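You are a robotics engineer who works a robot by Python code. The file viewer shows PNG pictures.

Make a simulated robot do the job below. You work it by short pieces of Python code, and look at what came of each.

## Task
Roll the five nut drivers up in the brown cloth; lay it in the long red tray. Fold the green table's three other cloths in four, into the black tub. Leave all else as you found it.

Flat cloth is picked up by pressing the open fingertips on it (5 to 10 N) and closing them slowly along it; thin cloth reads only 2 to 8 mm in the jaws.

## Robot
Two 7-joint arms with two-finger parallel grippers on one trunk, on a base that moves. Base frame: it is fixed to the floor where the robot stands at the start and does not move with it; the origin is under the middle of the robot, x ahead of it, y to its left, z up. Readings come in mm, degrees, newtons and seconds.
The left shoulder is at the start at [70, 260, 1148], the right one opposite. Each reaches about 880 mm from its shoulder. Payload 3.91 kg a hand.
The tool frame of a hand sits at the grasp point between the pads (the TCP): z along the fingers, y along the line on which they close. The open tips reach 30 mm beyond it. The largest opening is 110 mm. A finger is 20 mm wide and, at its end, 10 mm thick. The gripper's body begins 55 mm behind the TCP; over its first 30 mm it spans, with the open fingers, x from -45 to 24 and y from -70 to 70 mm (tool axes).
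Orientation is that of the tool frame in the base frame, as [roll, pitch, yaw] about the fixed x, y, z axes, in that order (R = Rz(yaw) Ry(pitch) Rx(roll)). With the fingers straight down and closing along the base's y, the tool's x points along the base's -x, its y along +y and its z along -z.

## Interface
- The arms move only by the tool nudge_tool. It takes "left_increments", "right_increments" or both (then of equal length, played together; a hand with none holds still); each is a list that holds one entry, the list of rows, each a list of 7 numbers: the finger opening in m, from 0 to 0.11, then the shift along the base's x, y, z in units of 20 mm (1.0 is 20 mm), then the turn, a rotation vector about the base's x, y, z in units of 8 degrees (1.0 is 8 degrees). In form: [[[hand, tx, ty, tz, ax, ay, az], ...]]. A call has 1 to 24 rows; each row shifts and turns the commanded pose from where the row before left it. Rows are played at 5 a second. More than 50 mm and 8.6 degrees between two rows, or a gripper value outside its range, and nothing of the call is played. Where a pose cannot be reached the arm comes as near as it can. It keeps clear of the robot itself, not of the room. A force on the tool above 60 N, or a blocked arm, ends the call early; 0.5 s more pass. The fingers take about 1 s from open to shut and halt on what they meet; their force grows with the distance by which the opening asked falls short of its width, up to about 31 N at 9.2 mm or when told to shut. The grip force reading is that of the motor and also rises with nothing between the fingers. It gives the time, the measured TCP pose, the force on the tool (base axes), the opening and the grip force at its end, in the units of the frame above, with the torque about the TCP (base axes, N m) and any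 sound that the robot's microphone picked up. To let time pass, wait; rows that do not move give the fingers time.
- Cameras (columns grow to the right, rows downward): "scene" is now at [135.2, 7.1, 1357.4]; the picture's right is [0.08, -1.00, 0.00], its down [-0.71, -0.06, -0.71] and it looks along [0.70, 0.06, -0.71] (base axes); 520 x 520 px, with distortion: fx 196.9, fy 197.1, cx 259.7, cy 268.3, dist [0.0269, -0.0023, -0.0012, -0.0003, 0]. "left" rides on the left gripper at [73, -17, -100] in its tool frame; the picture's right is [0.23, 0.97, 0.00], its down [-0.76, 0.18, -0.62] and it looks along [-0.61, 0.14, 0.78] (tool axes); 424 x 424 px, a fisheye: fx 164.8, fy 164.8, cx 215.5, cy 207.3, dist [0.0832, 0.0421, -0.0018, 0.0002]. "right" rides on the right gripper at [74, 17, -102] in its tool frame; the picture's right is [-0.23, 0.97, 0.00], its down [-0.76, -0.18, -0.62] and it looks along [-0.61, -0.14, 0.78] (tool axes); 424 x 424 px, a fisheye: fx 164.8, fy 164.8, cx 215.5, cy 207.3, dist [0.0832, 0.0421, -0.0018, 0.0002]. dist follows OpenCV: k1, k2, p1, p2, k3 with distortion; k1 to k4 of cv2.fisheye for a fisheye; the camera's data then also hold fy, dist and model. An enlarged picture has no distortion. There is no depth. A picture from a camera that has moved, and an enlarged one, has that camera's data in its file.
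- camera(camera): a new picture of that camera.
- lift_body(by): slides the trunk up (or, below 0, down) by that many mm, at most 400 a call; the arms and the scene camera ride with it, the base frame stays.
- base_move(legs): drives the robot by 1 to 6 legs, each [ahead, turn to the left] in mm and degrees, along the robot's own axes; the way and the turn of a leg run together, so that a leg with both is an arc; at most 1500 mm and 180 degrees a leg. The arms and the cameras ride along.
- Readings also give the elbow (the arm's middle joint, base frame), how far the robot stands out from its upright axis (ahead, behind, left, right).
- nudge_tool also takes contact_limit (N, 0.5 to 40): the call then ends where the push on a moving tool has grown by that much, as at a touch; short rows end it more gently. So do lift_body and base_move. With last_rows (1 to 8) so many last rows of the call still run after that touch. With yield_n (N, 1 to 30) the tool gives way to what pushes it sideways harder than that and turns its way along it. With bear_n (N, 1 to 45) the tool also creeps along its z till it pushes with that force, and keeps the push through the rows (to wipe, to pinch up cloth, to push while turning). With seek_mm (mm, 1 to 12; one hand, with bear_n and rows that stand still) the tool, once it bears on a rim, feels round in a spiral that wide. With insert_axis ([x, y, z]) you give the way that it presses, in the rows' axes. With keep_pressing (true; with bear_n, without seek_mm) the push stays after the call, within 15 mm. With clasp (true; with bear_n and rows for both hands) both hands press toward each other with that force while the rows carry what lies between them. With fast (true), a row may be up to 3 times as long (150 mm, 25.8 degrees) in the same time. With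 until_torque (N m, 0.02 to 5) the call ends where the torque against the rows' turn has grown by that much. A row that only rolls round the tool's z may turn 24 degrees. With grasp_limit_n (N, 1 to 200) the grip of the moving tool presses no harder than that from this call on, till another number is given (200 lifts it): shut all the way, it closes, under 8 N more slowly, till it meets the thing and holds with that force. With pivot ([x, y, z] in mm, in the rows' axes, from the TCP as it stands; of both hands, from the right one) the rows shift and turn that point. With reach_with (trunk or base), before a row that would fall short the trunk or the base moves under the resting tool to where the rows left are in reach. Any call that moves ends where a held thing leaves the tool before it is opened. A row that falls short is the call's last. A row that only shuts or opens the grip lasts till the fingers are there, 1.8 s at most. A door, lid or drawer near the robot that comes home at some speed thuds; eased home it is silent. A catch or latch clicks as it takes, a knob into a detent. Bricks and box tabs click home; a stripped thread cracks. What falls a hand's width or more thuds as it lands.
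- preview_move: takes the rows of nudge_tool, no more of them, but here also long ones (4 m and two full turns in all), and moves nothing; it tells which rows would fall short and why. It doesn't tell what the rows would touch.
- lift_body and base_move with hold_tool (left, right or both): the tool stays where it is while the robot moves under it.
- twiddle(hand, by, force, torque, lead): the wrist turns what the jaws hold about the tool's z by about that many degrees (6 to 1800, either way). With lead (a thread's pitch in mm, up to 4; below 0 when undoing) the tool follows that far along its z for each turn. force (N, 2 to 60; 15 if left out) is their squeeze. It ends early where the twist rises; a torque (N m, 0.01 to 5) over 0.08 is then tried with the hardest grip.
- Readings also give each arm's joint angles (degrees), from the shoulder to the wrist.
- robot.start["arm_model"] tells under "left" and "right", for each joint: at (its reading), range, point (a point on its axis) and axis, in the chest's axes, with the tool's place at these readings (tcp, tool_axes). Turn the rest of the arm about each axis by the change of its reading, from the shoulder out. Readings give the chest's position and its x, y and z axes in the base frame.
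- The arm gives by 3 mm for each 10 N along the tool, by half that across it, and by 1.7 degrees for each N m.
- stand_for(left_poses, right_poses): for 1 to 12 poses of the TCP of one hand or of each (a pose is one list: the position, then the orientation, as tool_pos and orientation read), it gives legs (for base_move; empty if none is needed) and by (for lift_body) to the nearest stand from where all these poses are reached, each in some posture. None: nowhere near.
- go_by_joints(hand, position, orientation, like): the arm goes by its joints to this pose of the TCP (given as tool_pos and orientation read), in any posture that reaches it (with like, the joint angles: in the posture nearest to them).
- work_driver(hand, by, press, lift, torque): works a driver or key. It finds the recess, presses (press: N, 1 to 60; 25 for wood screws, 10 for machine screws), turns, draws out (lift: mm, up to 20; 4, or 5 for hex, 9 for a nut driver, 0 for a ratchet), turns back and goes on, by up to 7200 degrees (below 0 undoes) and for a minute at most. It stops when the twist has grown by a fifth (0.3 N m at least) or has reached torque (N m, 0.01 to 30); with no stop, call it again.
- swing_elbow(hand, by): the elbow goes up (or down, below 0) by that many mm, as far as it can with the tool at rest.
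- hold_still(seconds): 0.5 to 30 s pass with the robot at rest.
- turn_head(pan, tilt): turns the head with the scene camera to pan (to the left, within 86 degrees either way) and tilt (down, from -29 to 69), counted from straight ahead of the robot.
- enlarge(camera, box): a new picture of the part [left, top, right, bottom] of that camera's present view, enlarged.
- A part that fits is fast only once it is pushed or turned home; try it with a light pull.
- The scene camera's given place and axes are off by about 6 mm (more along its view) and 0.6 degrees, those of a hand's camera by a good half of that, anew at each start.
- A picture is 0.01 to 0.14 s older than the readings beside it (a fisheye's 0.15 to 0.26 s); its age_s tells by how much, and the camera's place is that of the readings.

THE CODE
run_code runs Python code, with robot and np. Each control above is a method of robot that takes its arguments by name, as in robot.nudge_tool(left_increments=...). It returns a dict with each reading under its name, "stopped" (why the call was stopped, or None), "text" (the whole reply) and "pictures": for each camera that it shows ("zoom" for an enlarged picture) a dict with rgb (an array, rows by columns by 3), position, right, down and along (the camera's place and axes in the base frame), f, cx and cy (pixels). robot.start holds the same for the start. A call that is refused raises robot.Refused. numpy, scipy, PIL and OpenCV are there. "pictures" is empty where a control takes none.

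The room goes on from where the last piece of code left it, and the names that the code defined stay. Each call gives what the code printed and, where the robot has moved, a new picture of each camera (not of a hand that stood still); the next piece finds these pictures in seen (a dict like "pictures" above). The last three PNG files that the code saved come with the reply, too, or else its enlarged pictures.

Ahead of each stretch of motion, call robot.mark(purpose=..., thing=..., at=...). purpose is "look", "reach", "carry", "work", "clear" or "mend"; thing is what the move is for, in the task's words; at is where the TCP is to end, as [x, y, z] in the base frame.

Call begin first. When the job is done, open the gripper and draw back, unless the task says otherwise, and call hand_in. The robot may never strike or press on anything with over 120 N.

Request:
begin()

```text
The code runs in /workdir/runs/start0.
clock: 0.0
left_tool_pos: [560.2, 302.9, 1029.8]
left_orientation: [-179.8, 0.0, 180.0]
left_force: [0.0, 0.0, 0.0]
left_moment: [0.0, 0.0, 0.0]
left_finger_gap: 109.9
left_grip_force: 0.1
left_joint angles: [126.3, 30.6, -127.1, 92.5, -71.8, 30.0, 146.5]
left_elbow: [353.0, 432.0, 1334.0]
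right_tool_pos: [433.3, -145.3, 1210.3]
right_orientation: [180.0, 0.1, 179.9]
right_force: [0.0, 0.0, 0.0]
right_moment: [0.0, 0.0, 0.0]
right_finger_gap: 109.9
right_grip_force: 0.1
right_joint angles: [166.3, 6.3, -146.7, 107.7, -27.1, 61.3, -172.4]
right_elbow: [185.0, -285.0, 1509.0]
trunk travel left (down, up): [-658.0, 282.0]
robot x, y, heading: [0.8, 0.7, 0.0]
stands out: [610.0, 280.0, 510.0, 350.0]
chest position: [0.2, 0.1, 1148.3]
chest axes: [[1.0, 0.0, -0.0002], [0.0, 1.0, -0.0001], [0.0002, 0.0001, 1.0]]
head pan, tilt: [4.7, 45.1]
at 0 s; pictures: scene, right, left
```

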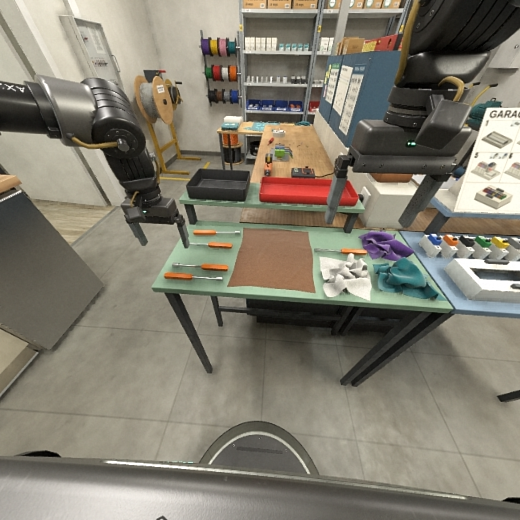

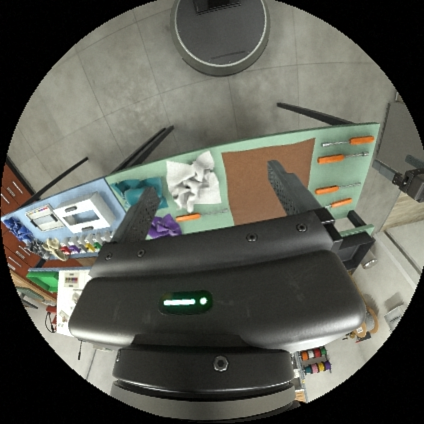

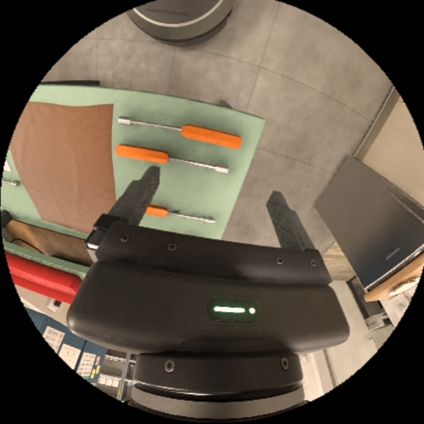

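```python
import numpy as np, cv2
from PIL import Image
print(robot.start.keys())
for k,v in robot.start['pictures'].items():
    print(k,{a:(b if a!='rgb' else b.shape) for a,b in v.items()})
print(robot.start['arm_model'])
r=robot.enlarge(camera='scene',box=[140,150,460,330])
z=r['pictures']['zoom']
print({a:(b if a!='rgb' else b.shape) for a,b in z.items()})
print(r['text'])
```

```text
dict_keys(['stopped', 'text', 'clock', 'left_tool_pos', 'left_orientation', 'left_force', 'left_moment', 'left_finger_gap', 'left_grip_force', 'left_joint angles', 'left_elbow', 'right_tool_pos', 'right_orientation', 'right_force', 'right_moment', 'right_finger_gap', 'right_grip_force', 'right_joint angles', 'right_elbow', 'trunk travel left (down, up)', 'robot x, y, heading', 'stands out', 'chest position', 'chest axes', 'head pan, tilt', 'pictures', 'arm_model'])
scene {'position': array([ 135.2,    7.1, 1357.4]), 'right': array([ 8.240e-02, -9.966e-01,  1.000e-04]), 'down': array([-0.7066, -0.0585, -0.7052]), 'along': array([ 0.7028,  0.0581, -0.709 ]), 'f': 196.9, 'cx': 259.7, 'cy': 268.3, 'fy': 197.1, 'dist': array([ 0.0269, -0.0023, -0.0012, -0.0003,  0.    ]), 'model': 'radial', 'age_s': 0.021, 'rgb': (520, 520, 3)}
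right {'position': array([ 359.9, -128.7, 1312.1]), 'right': array([0.229 , 0.9734, 0.0012]), 'down': array([ 0.7611, -0.1799,  0.6232]), 'along': array([ 0.6069, -0.1418, -0.782 ]), 'f': 164.8, 'cx': 215.5, 'cy': 207.3, 'fy': 164.8, 'dist': array([ 0.0832,  0.0421, -0.0018,  0.0002]), 'model': 'fisheye', 'age_s': 0.187, 'rgb': (424, 424, 3)}
left {'position': array([ 486.9,  284.6, 1128.5]), 'right': array([-0.2269,  0.9739, -0.0023]), 'down': array([0.7621, 0.179 , 0.6222]), 'along': array([ 0.6064,  0.1393, -0.7829]), 'f': 164.8, 'cx': 215.5, 'cy': 207.3, 'fy': 164.8, 'dist': array([ 0.0832,  0.0421, -0.0018,  0.0002]), 'model': 'fisheye', 'age_s': 0.168, 'rgb': (424, 424, 3)}
{'left': {'at': [126.34, 30.63, -127.11, 92.52, -71.85, 30.0, 146.53], 'range': [[-66.0, 170.0], [-23.0, 147.0], [-147.0, 147.0], [2.0, 144.0], [-84.0, 84.0], [-115.0, 115.0], [-172.0, 172.0]], 'point': [[69.8, 187.7, 0.1], [69.8, 260.1, 0.1], [148.5, 317.9, 58.0], [353.3, 431.6, 185.5], [527.4, 282.1, 139.0], [559.8, 303.3, 71.8], [559.8, 303.1, 16.8]], 'axis': [[0.0, -1.0, -0.0001], [-0.5928, -0.0001, 0.8054], [-0.693, -0.5095, -0.5101], [0.2251, 0.5192, -0.8244], [-0.7225, -0.4788, -0.4988], [-0.5511, 0.8345, -0.0028], [-0.0004, 0.0031, 1.0]], 'slides': [False, False, False, False, False, False, False], 'tcp': [559.9, 302.7, -118.2], 'tool_axes': [[-1.0, 0.0005, -0.0004], [0.0005, 1.0, -0.0031], [0.0004, -0.0031, -1.0]]}, 'right': {'at': [166.29, 6.3, -146.67, 107.72, -27.14, 61.26, -172.44], 'range': [[-66.0, 170.0], [-23.0, 147.0], [-147.0, 147.0], [2.0, 144.0], [-84.0, 84.0], [-115.0, 115.0], [-172.0, 172.0]], 'point': [[69.8, -187.9, 0.1], [69.8, -260.2, 0.1], [96.5, -272.7, 109.7], [184.5, -284.9, 361.2], [365.2, -154.5, 289.4], [432.7, -145.6, 252.2], [432.7, -145.6, 197.2]], 'axis': [[0.0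, -1.0, -0.0001], [0.9716, 0.0, -0.2368], [0.2354, -0.1098, 0.9657], [-0.5121, 0.8305, 0.2192], [0.4757, 0.0617, 0.8775], [-0.1295, 0.9916, 0.0005], [0.0013, 0.0007, -1.0]], 'slides': [False, False, False, False, False, False, False], 'tcp': [432.9, -145.5, 62.2], 'tool_axes': [[-1.0, 0.002, -0.0013], [0.002, 1.0, 0.0007], [0.0013, 0.0007, -1.0]]}}
{'position': array([ 135.2,    7.1, 1357.4]), 'right': array([ 8.240e-02, -9.966e-01,  1.000e-04]), 'down': array([-0.7066, -0.0585, -0.7052]), 'along': array([ 0.7028,  0.0581, -0.709 ]), 'f': 326.2, 'cx': 196.0, 'cy': 305.6, 'age_s': 0.021, 'rgb': (520, 520, 3)}
1.66 times; it has an f, cx and cy of its own
at 0 s; pictures: 002_zoom.png
```

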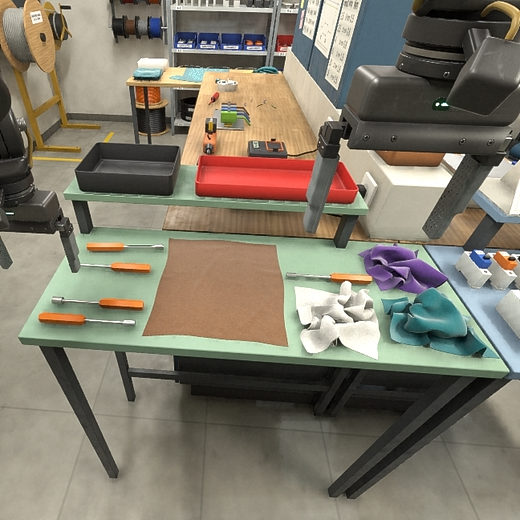

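```python
Z={}
for n,b in dict(a=[150,215,250,305],b=[305,220,445,310],c=[170,150,370,230]).items():
    r=robot.enlarge(camera='scene',box=b); Z[n]=r['pictures']['zoom']; print(r['text'])
```

```text
5.25 times; it has an f, cx and cy of its own
3.81 times; it has an f, cx and cy of its own
2.62 times; it has an f, cx and cy of its own
at 0 s; pictures: 003_zoom.png, 004_zoom.png, 005_zoom.png
```

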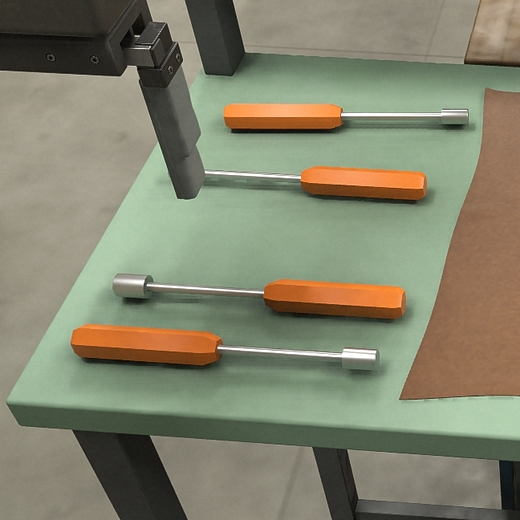

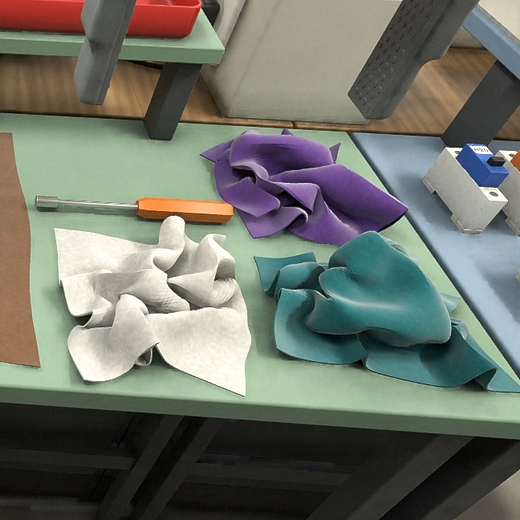

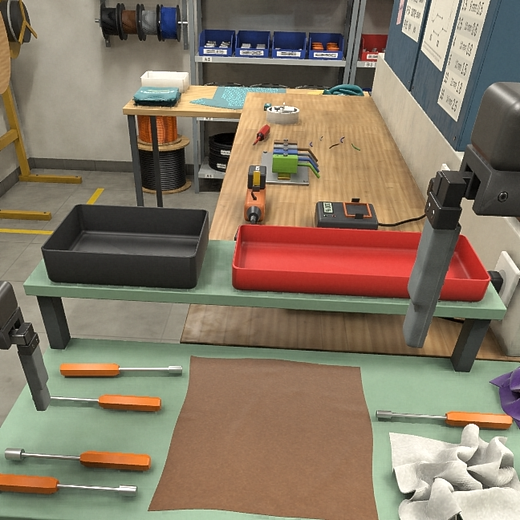

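```python
def ray(p,u,v):
    f=p['f']; fy=p.get('fy',f)
    if 'dist' in p and p.get('model')=='fisheye':
        K=np.array([[f,0,p['cx']],[0,fy,p['cy']],[0,0,1.]])
        x=(u-p['cx'])/f; y=(v-p['cy'])/fy
        td=np.hypot(x,y); th=td; k=p['dist']
        for i in range(30):
            g=th*(1+k[0]*th**2+k[1]*th**4+k[2]*th**6+k[3]*th**8)-td
            dg=1+3*k[0]*th**2+5*k[1]*th**4+7*k[2]*th**6+9*k[3]*th**8
            th-=g/dg
        s=np.sin(th)/max(td,1e-9)
        d=np.array([x*s,y*s,np.cos(th)])
    elif 'dist' in p:
        K=np.array([[f,0,p['cx']],[0,fy,p['cy']],[0,0,1.]])
        q=cv2.undistortPoints(np.array([[[u,v]]],float),K,np.array(p['dist'],float))[0,0]
        d=np.array([q[0],q[1],1.])
    else:
        d=np.array([(u-p['cx'])/f,(v-p['cy'])/fy,1.])
    w=d[0]*np.array(p['right'])+d[1]*np.array(p['down'])+d[2]*np.array(p['along'])
    return np.array(p['position'],float), w/np.linalg.norm(w)
def onz(p,u,v,z):
    o,d=ray(p,u,v); return o+d*(z-o[2])/d[2]
def tri(*obs):
    A=np.zeros((3,3)); b=np.zeros(3); R=[]
    for p,u,v in obs:
        o,d=ray(p,u,v); M=np.eye(3)-np.outer(d,d); A+=M; b+=M@o; R.append((o,M))
    x=np.linalg.solve(A,b)
    return x,[round(float(np.linalg.norm(M@(x-o))),1) for o,M in R]
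def proj(p,X):
    X=np.atleast_2d(np.array(X,float))-np.array(p['position'])
    c=np.stack([X@np.array(p['right']),X@np.array(p['down']),X@np.array(p['along'])],1)
    f=p['f']; fy=p.get('fy',f)
    if p.get('model')=='fisheye' and 'dist' in p:
        r=np.hypot(c[:,0],c[:,1]); th=np.arctan2(r,c[:,2]); k=p['dist']
        td=th*(1+k[0]*th**2+k[1]*th**4+k[2]*th**6+k[3]*th**8)
        x=c[:,0]/np.maximum(r,1e-9)*td; y=c[:,1]/np.maximum(r,1e-9)*td
    else:
        x=c[:,0]/c[:,2]; y=c[:,1]/c[:,2]
        if 'dist' in p:
            k1,k2,p1,p2,k3=p['dist']; r2=x*x+y*y; g=1+k1*r2+k2*r2**2+k3*r2**3
            x,y=x*g+2*p1*x*y+p2*(r2+2*x*x), y*g+p1*(r2+2*y*y)+2*p2*x*y
    return np.stack([x*f+p['cx'],y*fy+p['cy']],1)
np.set_printoptions(precision=1,suppress=True,linewidth=150)
S0=robot.start['pictures']
for n,c,b in [('l1','left',[95,75,275,255]),('r1','right',[200,100,390,250]),('r2','right',[100,130,250,260])]:
    r=robot.enlarge(camera=c,box=b); Z[n]=r['pictures']['zoom']; print(r['text'])
```

```text
1.80 times; it has an f, cx and cy of its own
1.52 times; it has an f, cx and cy of its own
2.42 times; it has an f, cx and cy of its own
at 0 s; pictures: 006_zoom.png, 007_zoom.png, 008_zoom.png
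```

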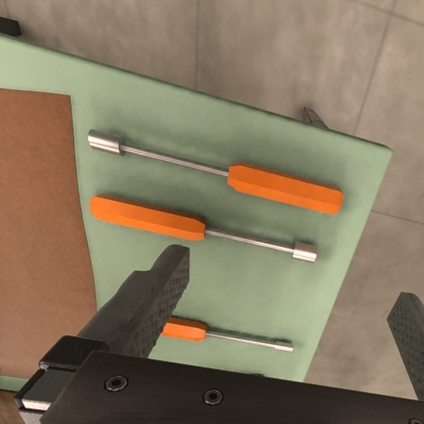

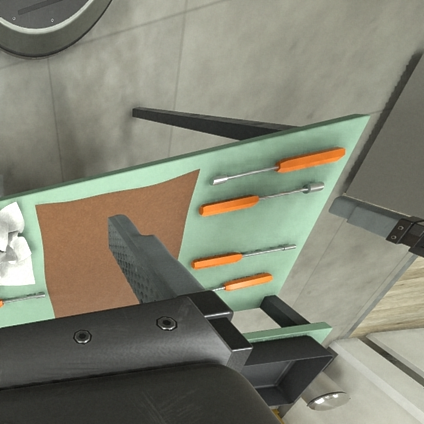

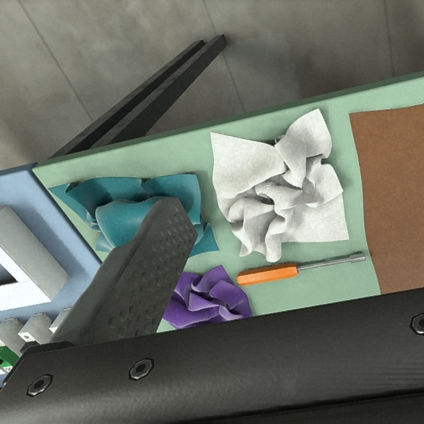

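```python
print('cloth near-left',tri((Z['a'],400,399),(Z['l1'],71,96),(Z['r1'],199,169)))
print('table near-left',tri((Z['a'],7,403),(Z['l1'],392,150),(Z['r1'],369,115)))
print('cloth near right',tri((Z['b'],39,366),(Z['r1'],36,205),(Z['r2'],349,113)))
print('white corner',tri((Z['b'],245,396),(Z['r2'],211,133)))
print('white corner',tri((Z['b'],54,228),(Z['r2'],349,239)))
print('socket1 tip',tri((Z['a'],379,360),(Z['l1'],89,139),(Z['r1'],213,181)))
print('handle1 end',tri((Z['a'],72,343),(Z['l1'],342,203),(Z['r1'],344,153)))
print('handle2 end',tri((Z['a'],406,303),(Z['l1'],91,207),(Z['r1'],200,211)))
print('sock2 end',tri((Z['a'],113,285),(Z['l1'],317,254),(Z['r1'],324,187)))
print('shelf corner',tri((Z['c'],24,284),(Z['r1'],331,327)))
def topdown(p,z,xr,yr,s=1.0):
    xs=np.arange(xr[1],xr[0],-1/s); ys=np.arange(yr[1],yr[0],-1/s)
    YY,XX=np.meshgrid(ys,xs)
    P=np.stack([XX.ravel(),YY.ravel(),np.full(XX.size,z)],1)
    uv=proj(p,P).astype(np.float32)
    return cv2.remap(np.ascontiguousarray(p['rgb']),uv[:,0].reshape(XX.shape),uv[:,1].reshape(XX.shape),cv2.INTER_CUBIC)
def grid(im,xr,yr,s,step=50):
    im=im.copy()
    for x in range(int(np.ceil(xr[0]/step)*step),int(xr[1])+1,step):
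        v=int((xr[1]-x)*s); cv2.line(im,(0,v),(8,v),(255,255,0),1); cv2.putText(im,str(x),(9,v+4),0,0.38,(255,255,0),1,cv2.LINE_AA)
        for y in range(int(np.ceil(yr[0]/step)*step),int(yr[1])+1,step):
            u=int((yr[1]-y)*s); cv2.drawMarker(im,(u,v),(255,255,0),0,5,1)
    for y in range(int(np.ceil(yr[0]/step)*step),int(yr[1])+1,step):
        u=int((yr[1]-y)*s); cv2.putText(im,str(y),(u-12,12),0,0.36,(255,255,0),1,cv2.LINE_AA)
    return im
def save(im,n): Image.fromarray(im).save(n)
```

```text
cloth near-left (array([526.5, 135.4, 866.6]), [9.3, 2.2, 8.3])
table near-left (array([506.5, 372.9, 860.7]), [12.0, 4.5, 8.0])
cloth near right (array([ 522.4, -143.5,  865.6]), [10.6, 4.3, 6.3])
white corner (array([ 506.3, -299.7,  870.2]), [8.1, 8.1])
white corner (array([ 705.1, -179.1,  856.8]), [9.3, 9.3])
socket1 tip (array([546.1, 151.5, 881.1]), [8.0, 3.4, 7.0])
handle1 end (array([548.8, 345.2, 875.6]), [10.9, 5.7, 6.1])
handle2 end (array([596.9, 143.4, 879.5]), [9.6, 3.6, 8.7])
sock2 end (array([596.7, 336.3, 880.1]), [11.4, 4.9, 7.0])
shelf corner (array([870.7, 393.3, 971.9]), [11.0, 11.0])
at 0 s; pictures: none, as the robot has not moved
```

```python
r=robot.enlarge(camera='scene',box=[145,215,455,320]); Z['t']=r['pictures']['zoom']
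xr=(450,1000); yr=(-620,420)
save(grid(topdown(Z['t'],865,xr,yr,1.0),xr,yr,1.0),'a.png')
save(grid(topdown(S0['right'],865,xr,yr,1.0),xr,yr,1.0),'b.png')
save(grid(topdown(S0['left'],865,xr,yr,1.0),xr,yr,1.0),'c.png')
```

```text
at 0 s; pictures: a.png, b.png, c.png
```

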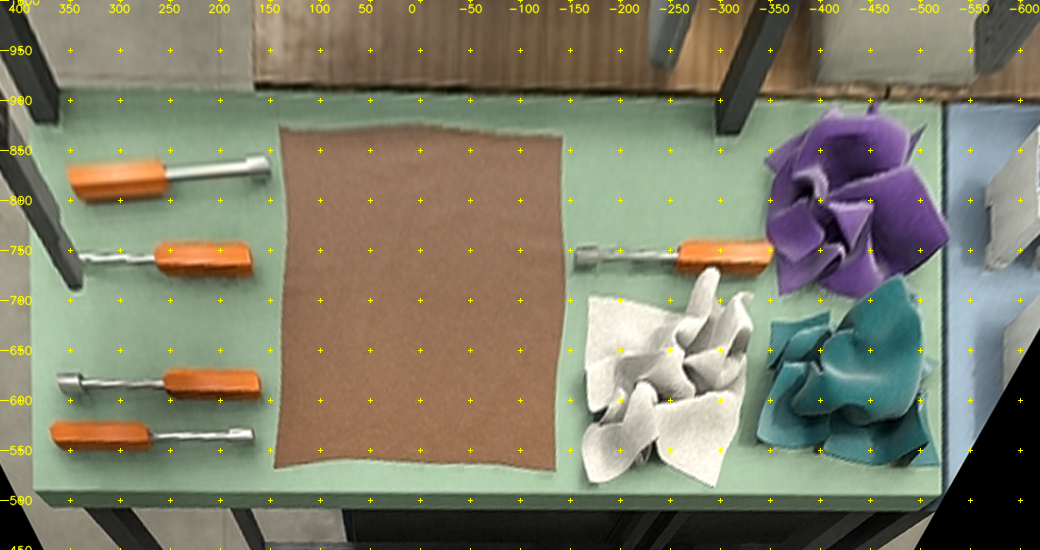

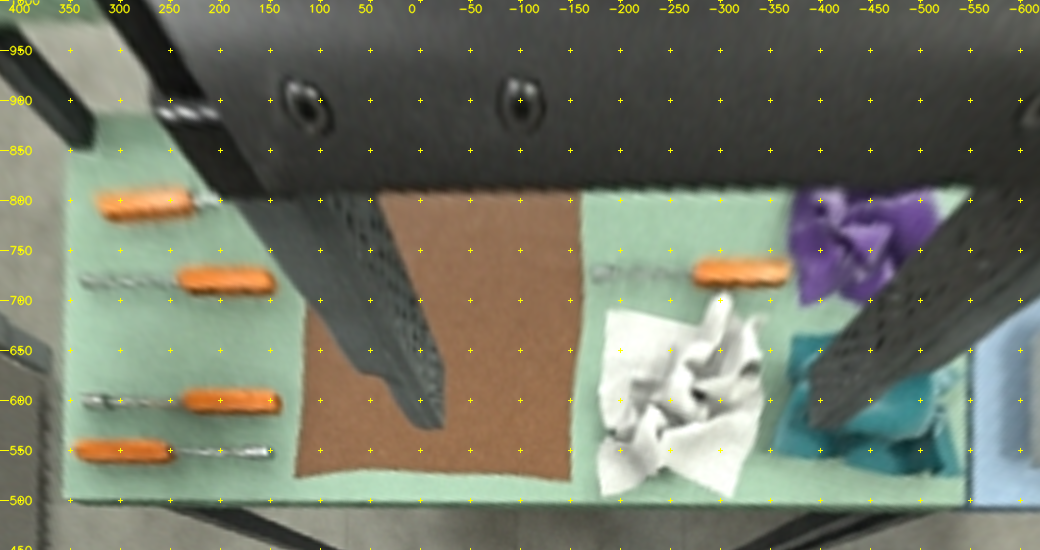

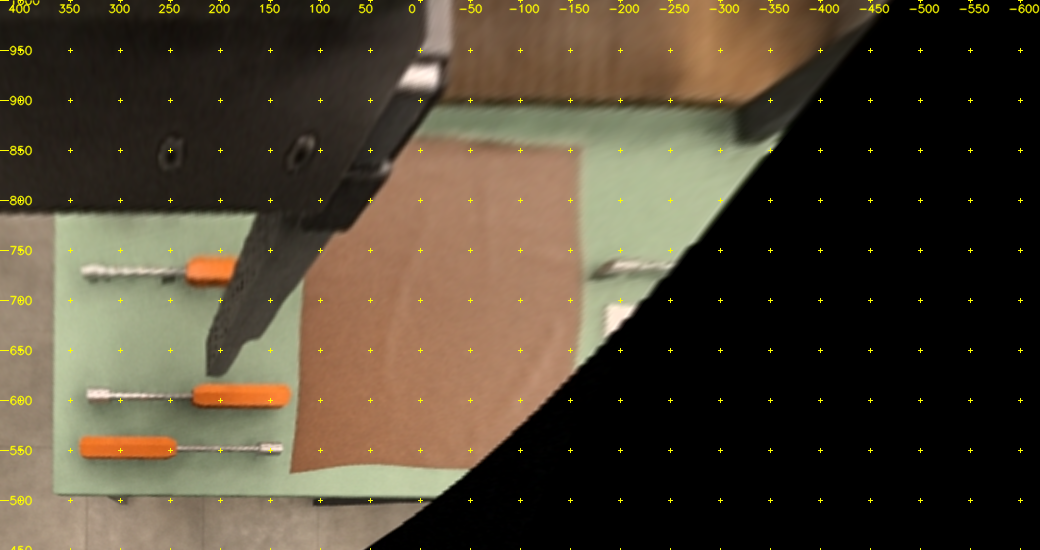

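```python
import time
from scipy.spatial.transform import Rotation as Rot
from scipy.optimize import least_squares
AM=robot.start['arm_model']
def fk(h,q,full=False):
    m=AM[h]; R=np.eye(3); t=np.zeros(3); pts=[]
    for i in range(7):
        a=np.array(m['axis'][i]); a=a/np.linalg.norm(a); p=np.array(m['point'][i])
        pts.append(R@p+t)
        Ri=Rot.from_rotvec(a*np.radians(q[i]-m['at'][i])).as_matrix()
        t=R@(p-Ri@p)+t; R=R@Ri
    P=R@np.array(m['tcp'])+t; T=R@np.array(m['tool_axes']).T
    return (P,T,np.array(pts)) if full else (P,T)
def RR(o): return Rot.from_euler('xyz',o,degrees=True).as_matrix()
def EE(R): return Rot.from_matrix(R).as_euler('xyz',degrees=True)
def rx(a): return Rot.from_euler('x',a,degrees=True).as_matrix()
def ry(a): return Rot.from_euler('y',a,degrees=True).as_matrix()
def rz(a): return Rot.from_euler('z',a,degrees=True).as_matrix()
def down(yaw): return rz(yaw)@rx(180)
def ik(h,P,R,chest,q0=None,n=12,seed=0):
    m=AM[h]; lo=np.array(m['range'])[:,0]; hi=np.array(m['range'])[:,1]; rs=np.random.RandomState(seed); out=[]
    for k in range(n):
        q=np.clip(np.array(q0,float),lo+1,hi-1) if (q0 is not None and k==0) else lo+(hi-lo)*rs.rand(7)
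        def f(q):
            p,T=fk(h,q); 
            return np.r_[p+chest-P,200*Rot.from_matrix(T@R.T).as_rotvec(),0.3*((q-(lo+hi)/2)/((hi-lo)/2))**3]
        s=least_squares(f,q,bounds=(lo,hi),max_nfev=60)
        e=np.linalg.norm(s.fun[:6])
        out.append((e,np.min(np.minimum(s.x-lo,hi-s.x)),s.x))
    return out
# shelf geometry from the scene zoom
for nm,uv in dict(shelfNL=(24,284),shelfNR=(505,309),tubBL=(50,283),tubBR=(196,288),trayBL=(234,288),trayBR=(484,301)).items():
    print(nm,onz(Z['c'],*uv,975))
for nm,uv in dict(legL=(60,349),legR=(461,372)).items(): print(nm,onz(Z['c'],*uv,865))
print('base front',onz(S0['scene'],260,422,250), tri((S0['scene'],260,422),(S0['right'],222,75)))
L=[[550,300,880,180,0,90],[805,280,880,180,0,90],[540,80,895,180,0,90],[950,250,1030,180,0,90],[950,0,1030,180,0,90]]
Rr=[[730,-320,880,180,0,-90],[540,-110,895,180,0,-90],[850,-450,895,180,0,-90],[950,-120,1030,180,0,-90]]
print(robot.stand_for(left_poses=L,right_poses=Rr))
```

```text
shelfNL [887.2 403.9 975. ]
shelfNR [ 868.5 -337.   975. ]
tubBL [894.  363.8 975. ]
tubBR [896.4 129.  975. ]
trayBL [901.3  69.4 975. ]
trayBR [ 890.9 -312.2  975. ]
legL [874.2 367.8 865. ]
legR [ 862.  -305.3  865. ]
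base front [275.5  17.2 250. ] (array([281.6, -23.5, 127.7]), [42.8, 42.8])
{'stopped': None, 'text': 'legs: [[375.0, 0.0]]\nby: 200.0', 'legs': [[375.0, 0.0]], 'by': 200.0, 'pictures': {}}
at 0 s; pictures: scene
```

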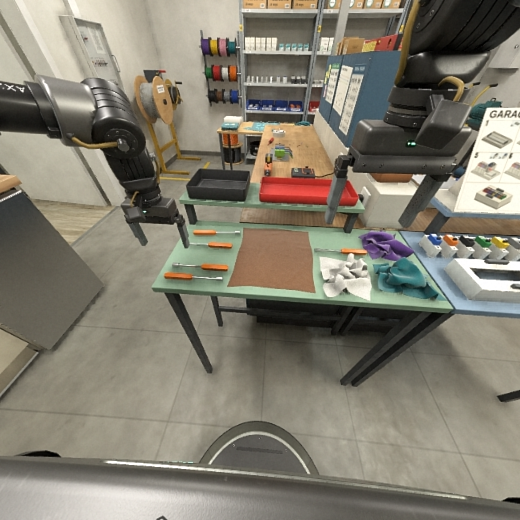

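```python
def best(h,P,R,chest,n=6):
    o=ik(h,np.array(P,float),R,np.array(chest,float),n=n)
    ok=[a for a in o if a[0]<2]
    if not ok: return None
    return max(ok,key=lambda a:a[1])
t0=time.time()
for cz in (1148,1250,1350):
  print('chest z',cz)
  for tilt in (-35,0,55):
    row=[]
    for dx in (200,280,360,440,520,600,680):
        b=best('left',[dx,45,895],ry(tilt)@down(90),[0,0,cz],n=4)
        row.append('  --' if b is None else '%4d'%b[1])
    print(' tilt',tilt,' '.join(row))
print(time.time()-t0)
```

```text
chest z 1148
 tilt -35   --   --   --    9   16   11   18
 tilt 0   --    4   17   21   21   14    0
 tilt 55   --   --   --    0   --   --   --
chest z 1250
 tilt -35   --   --    0    7   15   16   25
 tilt 0   --   --   18   21   20   15   --
 tilt 55   --   --   --    0   --   --   --
chest z 1350
 tilt -35   --    5   14   24   32   33   27
 tilt 0   --   16   13   12   11   15   --
 tilt 55   --   --   --   --   --   --   --
13.523696899414062
at 0 s; pictures: none, as the robot has not moved
```

```python
t0=time.time()
for cz in (1150,1250,1350):
  print('chest z',cz,'   dx 300 360 420 480 540 600')
  for tilt in (-60,-35,30,45):
    row=[]
    for dx in (300,360,420,480,540,600):
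        b=best('left',[dx,45,895],ry(tilt)@down(90),[0,0,cz],n=4)
        row.append('  --' if b is None else '%4d'%b[1])
    print(' tilt %4d'%tilt,' '.join(row))
print(time.time()-t0)
```

```text
chest z 1150    dx 300 360 420 480 540 600
 tilt  -60   --   --   --    4   14   24
 tilt  -35   --   --    6   15   14   12
 tilt   30   --   --   --   --    1   --
 tilt   45   --   --   --   --   --   --
chest z 1250    dx 300 360 420 480 540 600
 tilt  -60   --   --    2   13   23   34
 tilt  -35   --    0    6   12   17   16
 tilt   30   --   --   --   --   --   --
 tilt   45   --   --   --    0   --   --
chest z 1350    dx 300 360 420 480 540 600
 tilt  -60   --    0   10    9   21   31
 tilt  -35    8   14   21   27   34   33
 tilt   30   --   --   --   --   --   --
 tilt   45   --   --   --   --   --   --
15.276353597640991
at 0 s; pictures: none, as the robot has not moved
```

```python
def fkq(h,Q):
    pass
for side in (0,-20,-35):
  for cz in (1100,1250):
    for tilt in (-40,0,20,35):
        R=ry(tilt)@rx(side)@down(90)
        o=ik('left',np.array([450,45,895.]),R,np.array([0,0,cz]),n=6)
        ok=[a for a in o if a[0]<2]
        b=max(ok,key=lambda a:a[1]) if ok else min(o,key=lambda a:a[0])
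        print(side,cz,tilt,'err %.0f'%b[0],'marg %.0f'%b[1],b[2], 'z',R[:,2].round(2)*100,'elbow',fk('left',b[2],True)[2][3]+[0,0,cz])
```

```text
0 1100 -40 err 0 marg 9 [ 124.1  -14.  -123.   132.2  -69.4  -25.1  143.3] z [ 64.  -0. -77.] elbow [ 378.2  143.2 1288.2]
0 1100 0 err 0 marg 23 [ 116.5    4.7 -114.3  110.   -60.7   17.6  104.3] z [   0.   -0. -100.] elbow [ 415.2  262.7 1257.8]
0 1100 20 err 0 marg 22 [ 113.1    3.1 -117.4   94.8  -61.6   40.9   91.6] z [-34.  -0. -94.] elbow [ 424.2  253.1 1236.1]
0 1100 35 err 43 marg 0 [  95.1   -5.1 -140.9   53.8   84.   115.  -151.2] z [-57.  -0. -82.] elbow [ 445.6  206.9 1109.3]
0 1250 -40 err 0 marg 11 [  26.1   12.5  -57.8  121.1  -21.8 -104.2  -10.3] z [ 64.  -0. -77.] elbow [249.6 316.6 920.5]
0 1250 0 err 0 marg 20 [  94.3    3.5 -116.   102.1  -64.    -1.    97.4] z [   0.   -0. -100.] elbow [ 449.2  255.5 1264.8]
0 1250 20 err 0 marg 22 [  94.     1.1 -119.9   86.1  -62.2   25.9   85. ] z [-34.  -0. -94.] elbow [ 448.8  240.2 1261. ]
0 1250 35 err 41 marg 0 [  72.4   -9.7 -147.    26.4   84.   115.  -162.5] z [-57.  -0. -82.] elbow [ 414.7  180.  1113.2]
-20 1100 -40 err 0 marg 5 [ 113.4    6.4 -117.5  138.6  -62.9  -45.2  121.3] z [ 60. -34. -72.] elbow [ 423.4  274.7 1237.5]
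-20 1100 0 err 0 marg 27 [ 106.4   20.7 -104.1  116.9  -55.7    7.5   98.7] z [  0. -34. -94.] elbow [ 421.7  365.6 1196.1]
-20 1100 20 err 0 marg 29 [ 104.4   18.9 -106.1  103.   -55.2   31.2   94.6] z [-32. -34. -88.] elbow [ 427.9  354.7 1183.4]
-20 1100 35 err 66 marg 0 [  94.6   -0.5 -147.    51.7   84.    96.3 -163.6] z [-54. -34. -77.] elbow [ 448.9  239.8 1104.7]
-20 1250 -40 err 0 marg 16 [ 62.8  21.7 -90.2 124.4 -68.4 -67.1  75. ] z [ 60. -34. -72.] elbow [ 392.8  370.9 1084.1]
-20 1250 0 err 0 marg 22 [ 79.5  20.9 -97.1 107.9 -62.3 -10.7  82.6] z [  0. -34. -94.] elbow [ 427.5  366.3 1180.1]
-20 1250 20 err 0 marg 32 [  87.8   16.2 -111.2   94.3  -52.    19.2   83.6] z [-32. -34. -88.] elbow [ 440.5  337.8 1224.4]
-20 1250 35 err 57 marg 0 [  70.    -5.1 -147.    23.6   84.   101.8 -171.2] z [-54. -34. -77.] elbow [ 413.8  209.9 1097.3]
-35 1100 -40 err 0 marg 6 [ 92.5  29.7 -99.6 138.4 -49.1 -46.9  79.1] z [ 53. -57. -63.] elbow [ 413.6  420.8 1109.9]
-35 1100 0 err 0 marg 24 [ 94.9  31.1 -94.3 119.8 -51.3   3.1  90.5] z [  0. -57. -82.] elbow [ 408.6  429.3 1127.1]
-35 1100 20 err 0 marg 33 [ 94.4  29.  -96.  107.7 -51.2  24.9  93.4] z [-28. -57. -77.] elbow [ 415.   416.4 1123.5]
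-35 1100 35 err 0 marg 33 [ 93.4  26.4 -98.3  98.3 -51.3  40.4  95.5] z [-47. -57. -67.] elbow [ 422.1  400.6 1116.3]
-35 1250 -40 err 0 marg 20 [ 33.4  32.2 -60.2 123.9 -37.5 -52.   15.5] z [ 53. -57. -63.] elbow [266.8 439.1 979.3]
-35 1250 0 err 131 marg 0 [  14.4  -23.     2.9   96.8   84.  -115.   172. ] z [  0. -57. -82.] elbow [186.4 113.7 919.8]
-35 1250 20 err 0 marg 38 [  82.9   25.1 -109.2   98.2  -39.8   18.    81. ] z [-28. -57. -77.] elbow [ 420.8  394.4 1195.9]
-35 1250 35 err 0 marg 32 [  77.5   22.1 -101.4   85.7  -52.    33.1   79.1] z [-47. -57. -67.] elbow [ 421.8  374.6 1165.7]
at 0 s; pictures: none, as the robot has not moved
```

```python
QN=[95,10,-110,100,-60,20,90]
def ik1(h,P,R,chest,q0=QN):
    return ik(h,np.array(P,float),R,np.array(chest,float),q0=q0,n=1)[0]
for cz in (1150,1250,1330):
  print('chest z',cz,'   dx 240 300 360 420 480 540 600 660')
  for tilt in (-60,-35,0,30,45,60):
    row=[]
    for dx in (240,300,360,420,480,540,600,660):
        b=ik1('left',[dx,45,895],ry(tilt)@down(90),[0,0,cz])
        row.append('  --' if b[0]>2 else '%4d'%b[1])
    print(' tilt %4d'%tilt,' '.join(row))
for yaw in (180,225,270,300):
    print(yaw,ik1('right',[450,-45,895],down(yaw),[0,0,1250]))
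```

```text
chest z 1150    dx 240 300 360 420 480 540 600 660
 tilt  -60   --   --   --   --   --    1    8   20
 tilt  -35   --   --   --    6   15   17   18   19
 tilt    0    0    7   17   23   22   21   18    9
 tilt   30   14   24   25   23   18    0   --   --
 tilt   45   22   27   24   18    0   --   --   --
 tilt   60   28   24   20    2   --   --   --   --
chest z 1250    dx 240 300 360 420 480 540 600 660
 tilt  -60   --   --   --   --   --    0   21   28
 tilt  -35   --   --   --    4   12   15   20   25
 tilt    0    7   15   21   21   21   20   18    5
 tilt   30   22   24   23   22   16   --   --   --
 tilt   45   25   24   23   14   --   --   --   --
 tilt   60   25   23   12   --   --   --   --   --
chest z 1330    dx 240 300 360 420 480 540 600 660
 tilt  -60   --   --    0    8   18   27   22   25
 tilt  -35   --   --   --    5   11   21   28   28
 tilt    0   12   17   19   20   20   19   16   --
 tilt   30   22   22   21   20   12   --   --   --
 tilt   45   23   22   19    6   --   --   --   --
 tilt   60   23   17    1   --   --   --   --   --
180 (np.float64(21.599888906618492), np.float64(2.842170943040401e-14), array([ 79.4,   8.4, -93.6,  94.6, -84. ,  -7.9, 172. ]))
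225 (np.float64(0.0056298399653821616), np.float64(16.55276915877107), array([  92.2,    4.4, -112.7,  101.6,  -67.4,   -2.3,  141.3]))
270 (np.float64(0.0003128315704743439), np.float64(21.460213328305727), array([  95.1,    3.1, -117.3,  102.2,  -62.5,   -0.5,   97.8]))
300 (np.float64(0.00029807588975801924), np.float64(21.744653429598678), array([  95.3,    3. , -117.6,  102.3,  -62.3,   -0.4,   67.9]))
at 0 s; pictures: none, as the robot has not moved
```

```python
from scipy.spatial.transform import Slerp
ST=dict(robot.start); OPEN={'left':110.,'right':110.}
def upd(r):
    for k,v in r.items():
        if k not in('pictures',): ST[k]=v
    return r
def pose(h): return np.array(ST[h+'_tool_pos'],float), RR(ST[h+'_orientation'])
def show(r=None,hs=('left','right')):
    if r is not None and r.get('stopped'): print('STOPPED:',r['stopped'])
    for h in hs:
        print(' ',h,'pos',ST[h+'_tool_pos'],'ori',ST[h+'_orientation'],'F',ST[h+'_force'],'gap',ST[h+'_finger_gap'],'grip',ST[h+'_grip_force'],'q',[int(a) for a in ST[h+'_joint angles']])
    if r is not None:
        for l in r['text'].split('\n'):
            if not any(l.startswith(s) for s in('left_','right_','trunk','robot x','stands','chest','head','clock')): print('  |',l)
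def plan(W,v=36.,w=7.0,smooth=True,ease=True,start=None):
    """W: {hand:[(pos,R,open),...]} same count of waypoints; None entries keep the previous value"""
    hs=list(W); K=len(W[hs[0]]); P={};Rm={};O={}
    for h in hs:
        p,R=pose(h) if (start is None or h not in start) else start[h]
        P[h]=[p];Rm[h]=[R];O[h]=[OPEN[h]]
        for wp in W[h]:
            wp=list(wp)+[None]*(3-len(wp))
            P[h].append(P[h][-1] if wp[0] is None else np.array(wp[0],float)); Rm[h].append(Rm[h][-1] if wp[1] is None else wp[1]); O[h].append(O[h][-1] if wp[2] is None else wp[2])
    vs=np.broadcast_to(v,(K,))
    c=[max(max(np.linalg.norm(P[h][k+1]-P[h][k])/vs[k],np.degrees(Rot.from_matrix(Rm[h][k+1]@Rm[h][k].T).magnitude())/w) for h in hs)+1e-3 for k in range(K)]
    T=np.r_[0,np.cumsum(c)]; tot=T[-1]
    if ease:
        n=max(int(np.ceil(tot+1.0)),2); sp=np.ones(n); sp[0]=.55; sp[-1]=.45
    else:
        n=max(int(np.ceil(tot)),1); sp=np.ones(n)
    s=np.cumsum(sp)/sp.sum()*tot
    out={}
    for h in hs:
        Pa=np.array(P[h]); sl=Slerp(T,Rot.from_matrix(np.array(Rm[h])))
        def at(t): return np.array([np.interp(t,T,Pa[:,i]) for i in range(3)])
        L=[]
        for t in s:
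            t=min(t,tot); d=min(0.8,t,tot-t) if smooth else 0
            p=np.mean([at(t+a*d) for a in(-1,-.5,0,.5,1)],0)
            L.append((p,sl(t).as_matrix(),float(np.interp(t,T,O[h]))))
        out[h]=L
    return out
def rows_of(h,L,start=None):
    p,R=pose(h) if start is None else start; rows=[]
    for (p2,R2,o) in L:
        rows.append([float(np.clip(o/1000,0,0.11))]+list(map(float,(p2-p)/20))+list(map(float,np.degrees(Rot.from_matrix(R2@R.T).as_rotvec())/8)))
        p,R=p2,R2
    return rows
def play(out,start=None,**kw):
    rows={h:rows_of(h,L,None if start is None else start.get(h)) for h,L in out.items()}; n=len(next(iter(rows.values())))
    nch=int(np.ceil(n/24)); sz=int(np.ceil(n/nch))
    for i in range(0,n,sz):
        r=upd(robot.nudge_tool(**{h+'_increments':[rw[i:i+sz]] for h,rw in rows.items()},**kw))
        for h in rows: OPEN[h]=rows[h][min(i+sz,n)-1][0]*1000
        if r['stopped']: break
    return r
def prev(out):
    rows={h:rows_of(h,L) for h,L in out.items()}; n=len(next(iter(rows.values())))
    if n>24:
        idx=np.linspace(0,n-1,24).round().astype(int); rows={h:rows_of(h,[L[i] for i in idx]) for h,L in out.items()}
    return robot.preview_move(**{h+'_increments':[rw] for h,rw in rows.items()})['text']
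def go(W,v=36.,w=7.0,smooth=True,ease=True,**kw): return play(plan(W,v,w,smooth,ease),**kw)
def grip(d,n=1,**kw):
    r=upd(robot.nudge_tool(**{h+'_increments':[[[o/1000,0,0,0,0,0,0]]*n] for h,o in d.items()},**kw))
    for h,o in d.items(): OPEN[h]=o
    return r
def cam(c): return robot.camera(camera=c)['pictures'][c]
def zoom(c,b): return robot.enlarge(camera=c,box=[int(a) for a in b])['pictures']['zoom']
# driver dimensions from the left hand's start picture
for nm,a,b in [('D1 len',(89,139),(342,203)),('D1 handle len',(229,175),(342,203)),('D1 handle w',(287,174),(281,203)),('D2 len',(91,207),(317,254)),('D2 handle',(91,207),(205,230)),('D2 w',(150,206),(146,232))]:
    A=onz(Z['l1'],*a,877);B=onz(Z['l1'],*b,877); print(nm,A,B,np.linalg.norm(A-B).round(1))
robot.mark(purpose='reach',thing='nut drivers',at=[790,303,1130])
show(upd(robot.lift_body(by=100)))
show(upd(robot.base_move(legs=[[230,0]])))
print(ST['robot x, y, heading'],ST['chest position'],ST['stands out'])
```

```text
D1 len [549.4 146.  877. ] [550.4 339.5 877. ] 193.5
D1 handle len [550.3 247.3 877. ] [550.4 339.5 877. ] 92.2
D1 handle w [539.4 291.  877. ] [561.7 290.8 877. ] 22.3
D2 len [600.6 138.4 877. ] [598.4 331.9 877. ] 193.5
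D2 handle [600.6 138.4 877. ] [598.9 231.2 877. ] 92.8
D2 w [588.7 186.  877. ] [612.5 181.1 877. ] 24.3
  left pos [560.6, 302.8, 1129.2] ori [-179.8, 0.0, 180.0] F [-0.3, 0.0, 0.0] gap 109.9 grip 0.1 q [126, 30, -127, 92, -71, 30, 146]
  right pos [433.9, -144.7, 1309.7] ori [180.0, 0.0, 179.9] F [-0.1, 0.1, 0.1] gap 109.9 grip 0.0 q [166, 6, -146, 107, -27, 61, -172]
  left pos [791.2, 300.5, 1130.4] ori [-179.8, 0.1, 179.8] F [-0.3, 0.1, 0.0] gap 109.9 grip 0.0 q [126, 30, -127, 92, -71, 30, 146]
  right pos [662.4, -146.8, 1310.8] ori [180.0, 0.1, 179.7] F [0.0, -0.1, -0.1] gap 109.9 grip 0.0 q [166, 6, -146, 107, -27, 61, -172]
[230.6, -1.9, -0.3] [229.8, -0.3, 1248.5] [610.0, 280.0, 510.0, 350.0]
at 4 s; pictures: scene, right, left
```

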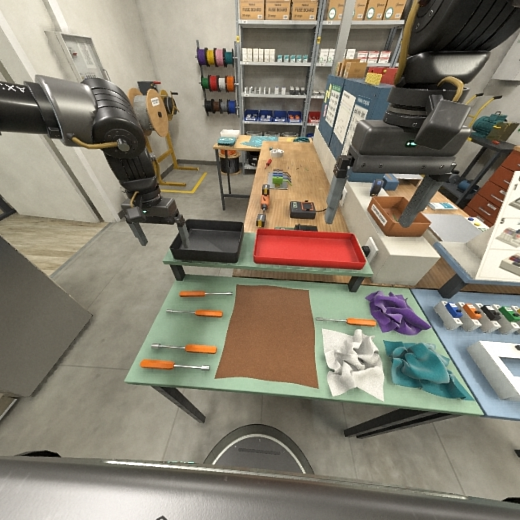

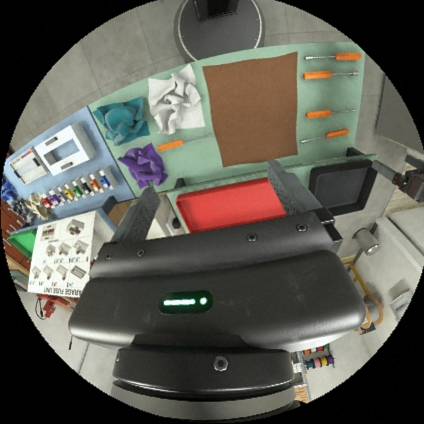

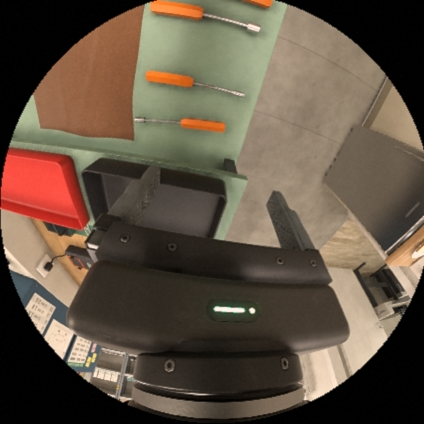

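```python
S1={k:dict(v) for k,v in seen.items()}
ST1=dict(ST)
Z['s1']=zoom('scene',[115,262,345,412]); Z['s1b']=zoom('scene',[295,270,490,425]); Z['s1c']=zoom('scene',[155,200,385,300])
Z['r3']=zoom('right',[190,30,380,220]); Z['r4']=zoom('right',[80,50,230,200]); Z['l2']=zoom('left',[20,0,290,200])
for k in('s1','r3','l2'): save(cv2.resize(Z[k]['rgb'],None,fx=2,fy=2,interpolation=cv2.INTER_CUBIC),k+'.png')
```

```text
at 4 s; pictures: s1.png, r3.png, l2.png
```

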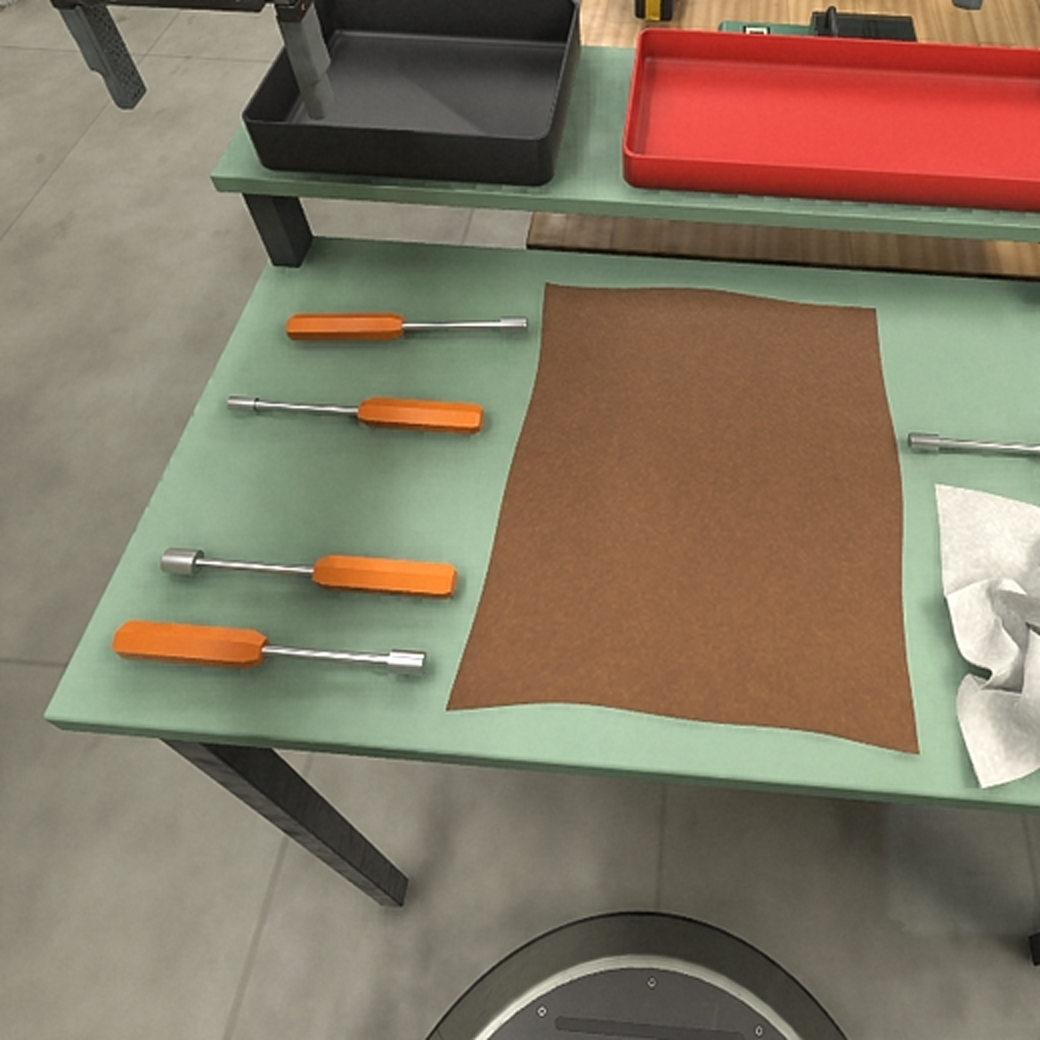

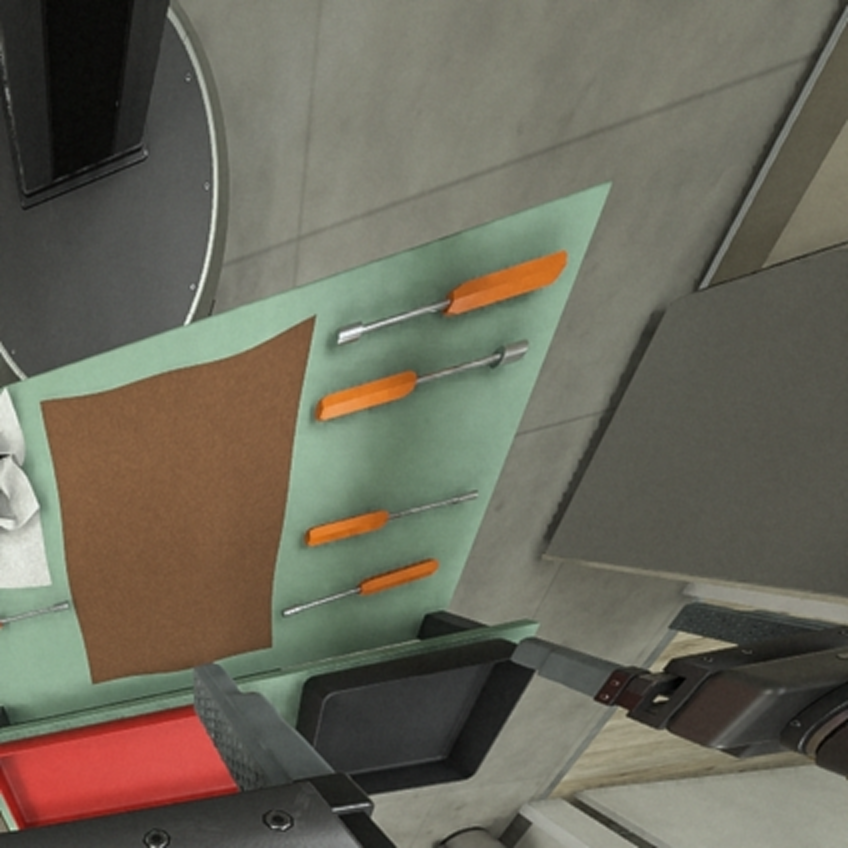

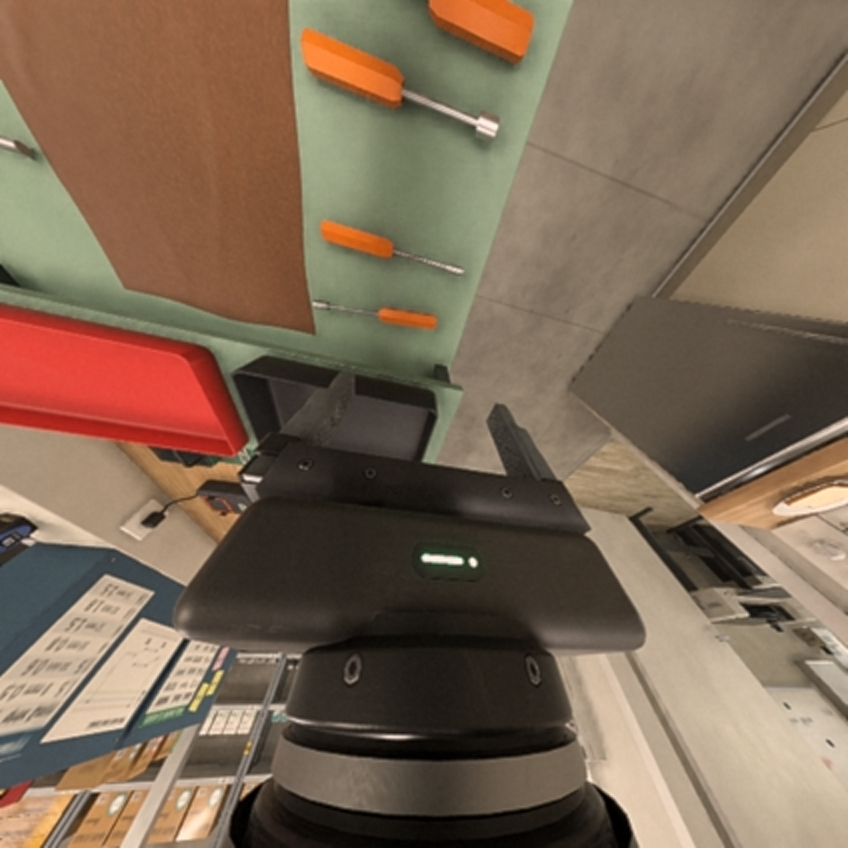

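```python
def orange(p):
    hsv=cv2.cvtColor(np.ascontiguousarray(p['rgb']),cv2.COLOR_RGB2HSV)
    m=((hsv[...,0]>=5)&(hsv[...,0]<=20)&(hsv[...,1]>165)&(hsv[...,2]>110)).astype(np.uint8)
    return cv2.morphologyEx(m,cv2.MORPH_CLOSE,np.ones((3,3)))
H0={'D1':[550,294,877],'D2':[600,186,877],'D3':[727,193,877],'D4':[803,278,877],'D5':[730,-320,877]}
def hcent(p,X):
    m=orange(p); n,lab,st,c=cv2.connectedComponentsWithStats(m)
    uv=proj(p,X)[0]; bestk=None
    for k in range(1,n):
        if st[k,4]<40: continue
        d=np.linalg.norm(onz(p,*c[k],877)-X)
        if d<35 and (bestk is None or st[k,4]>st[bestk,4]): bestk=k
    if bestk is None: return None
    vv,uu=np.nonzero(lab==bestk)
    # area-weighted centroid on the table plane
    o=np.array(p['position']); d=((uu-p['cx'])/p['f'])[:,None]*np.array(p['right'])+((vv-p['cy'])/p['f'])[:,None]*np.array(p['down'])+np.array(p['along'])
    t=(877-o[2])/d[:,2]; Pp=o+d*t[:,None]; wgt=t**3
    C=(Pp*wgt[:,None]).sum(0)/wgt.sum()
    return proj(p,C)[0]
OBS=[]
def ob(cam_,k,name,u,v,sig=1.0): OBS.append((cam_,Z[k],name,u,v,sig))
for k,c,ds in [('a','scene','1234'),('b','scene','5'),('l1','left','12'),('r1','right','1234'),('r2','right','5'),('s1','scene','1234'),('s1b','scene','5'),('r3','right','1234'),('r4','right','5'),('l2','left','234')]:
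    for d in ds:
        uv=hcent(Z[k],np.array(H0['D'+d],float))
        if uv is not None: ob(c,k,'D'+d,*uv,1.0)
        else: print('miss',k,d)
ob('scene','a','cNL',400,399);ob('left','l1','cNL',71,96);ob('right','r1','cNL',199,169);ob('scene','s1','cNL',223,355);ob('right','r3','cNL',158,157.5)
ob('scene','a','tNL',7,403,2);ob('left','l1','tNL',392,150,2);ob('right','r1','tNL',369,115,1.5);ob('scene','s1','tNL',22.5,359,1.5);ob('right','r3','tNL',305.5,91,1.5)
ob('scene','b','cNR',39,366);ob('right','r1','cNR',36,205);ob('right','r2','cNR',349,113);ob('scene','s1','cNR',459,376.5);ob('right','r3','cNR',20,201)
ob('scene','a','cFL',485,88);ob('scene','c','cFL',191,356);ob('scene','s1','cFL',272.5,141);ob('right','r3','cFL',136,323.5);ob('left','l2','cFL',157.5,167)
ob('scene','c','cFR',361,367);ob('scene','s1','cFR',438,154.5);ob('right','r3','cFR',46,341.5);ob('left','l2','cFR',62,144)
ob('scene','c','sNL',24,284,1.5);ob('right','r1','sNL',331,327,1.5);ob('scene','s1','sNL',105.5,88.5,1.5);ob('right','r3','sNL',270,312,1.5);ob('left','l2','sNL',231.5,194.5,1.5)
PT0=dict(H0); PT0.update(cNL=[526,130,866],cNR=[522,-150,866],cFL=[860,120,866],cFR=[850,-160,866],tNL=[505,365,865],sNL=[870,385,975])
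names=list(PT0); cams=['scene','left','right']
def corr(p,c6):
    q=dict(p); B=np.array([p['right'],p['down'],p['along']],float).T
    u,_,vt=np.linalg.svd(B); B=u@vt
    q['position']=np.array(p['position'])+B@c6[:3]; B2=B@Rot.from_rotvec(np.radians(c6[3:6])).as_matrix()
    q['right'],q['down'],q['along']=B2.T; return q
def resid(x):
    C={c:x[6*i:6*i+6] for i,c in enumerate(cams)}; P={n:x[18+3*i:21+3*i] for i,n in enumerate(names)}; r=[]
    for c,p,n,u,v,s in OBS: r+=list((proj(corr(p,C[c]),P[n])[0]-[u,v])/s)
    r+=list(C['scene']/[4,4,7,.5,.5,.5])+list(C['left']/[2.3,2.3,3.5,.3,.3,.3])+list(C['right']/[2.3,2.3,3.5,.3,.3,.3])
    zt=P['tNL'][2]
    for n in('cNL','cNR','cFL','cFR'): r.append((P[n][2]-zt-1.5)/1.0)
    return np.array(r)
x0=np.r_[np.zeros(18),np.array([PT0[n] for n in names],float).ravel()]
sol=least_squares(resid,x0,loss='soft_l1'); x=sol.x
np.set_printoptions(precision=2)
CC={c:x[6*i:6*i+6] for i,c in enumerate(cams)}; print(CC)
PT={n:x[18+3*i:21+3*i] for i,n in enumerate(names)}
np.set_printoptions(precision=1)
for n in names: print(n,PT[n])
rr=resid(x)[:2*len(OBS)].reshape(-1,2); print('rms',np.sqrt((rr**2).mean()),[(OBS[i][0],OBS[i][2],rr[i]) for i in range(len(OBS)) if np.abs(rr[i]).max()>2])
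```

```text
{'scene': array([-0.17, -0.62,  5.73, -0.15,  0.83,  0.17]), 'left': array([-1.86, -0.23, -5.73, -0.05,  0.05, -0.1 ]), 'right': array([ 2.11, -0.62,  0.95, -0.24,  0.81,  0.43])}
D1 [544.6 290.1 889.6]
D2 [592.8 184.6 890.9]
D3 [708.9 189.  889. ]
D4 [781.9 271.2 887.2]
D5 [ 717.1 -295.6  882.4]
cNL [523.9 132.7 875.6]
cNR [ 519.7 -139.1  876.1]
cFL [848.9 123.5 877.5]
cFR [ 840.7 -150.9  876.7]
tNL [503.8 362.7 874.8]
sNL [830.6 358.9 998.8]
rms 0.9633488267740202 [('scene', 'D5', array([ 4.7, -0.4])), ('right', 'D4', array([-4.5,  1.4])), ('scene', 'D4', array([-1.6,  2.3])), ('scene', 'D5', array([-2.7,  0. ])), ('right', 'D5', array([ 3.6, -0. ]))]
at 4 s; pictures: none, as the robot has not moved
```

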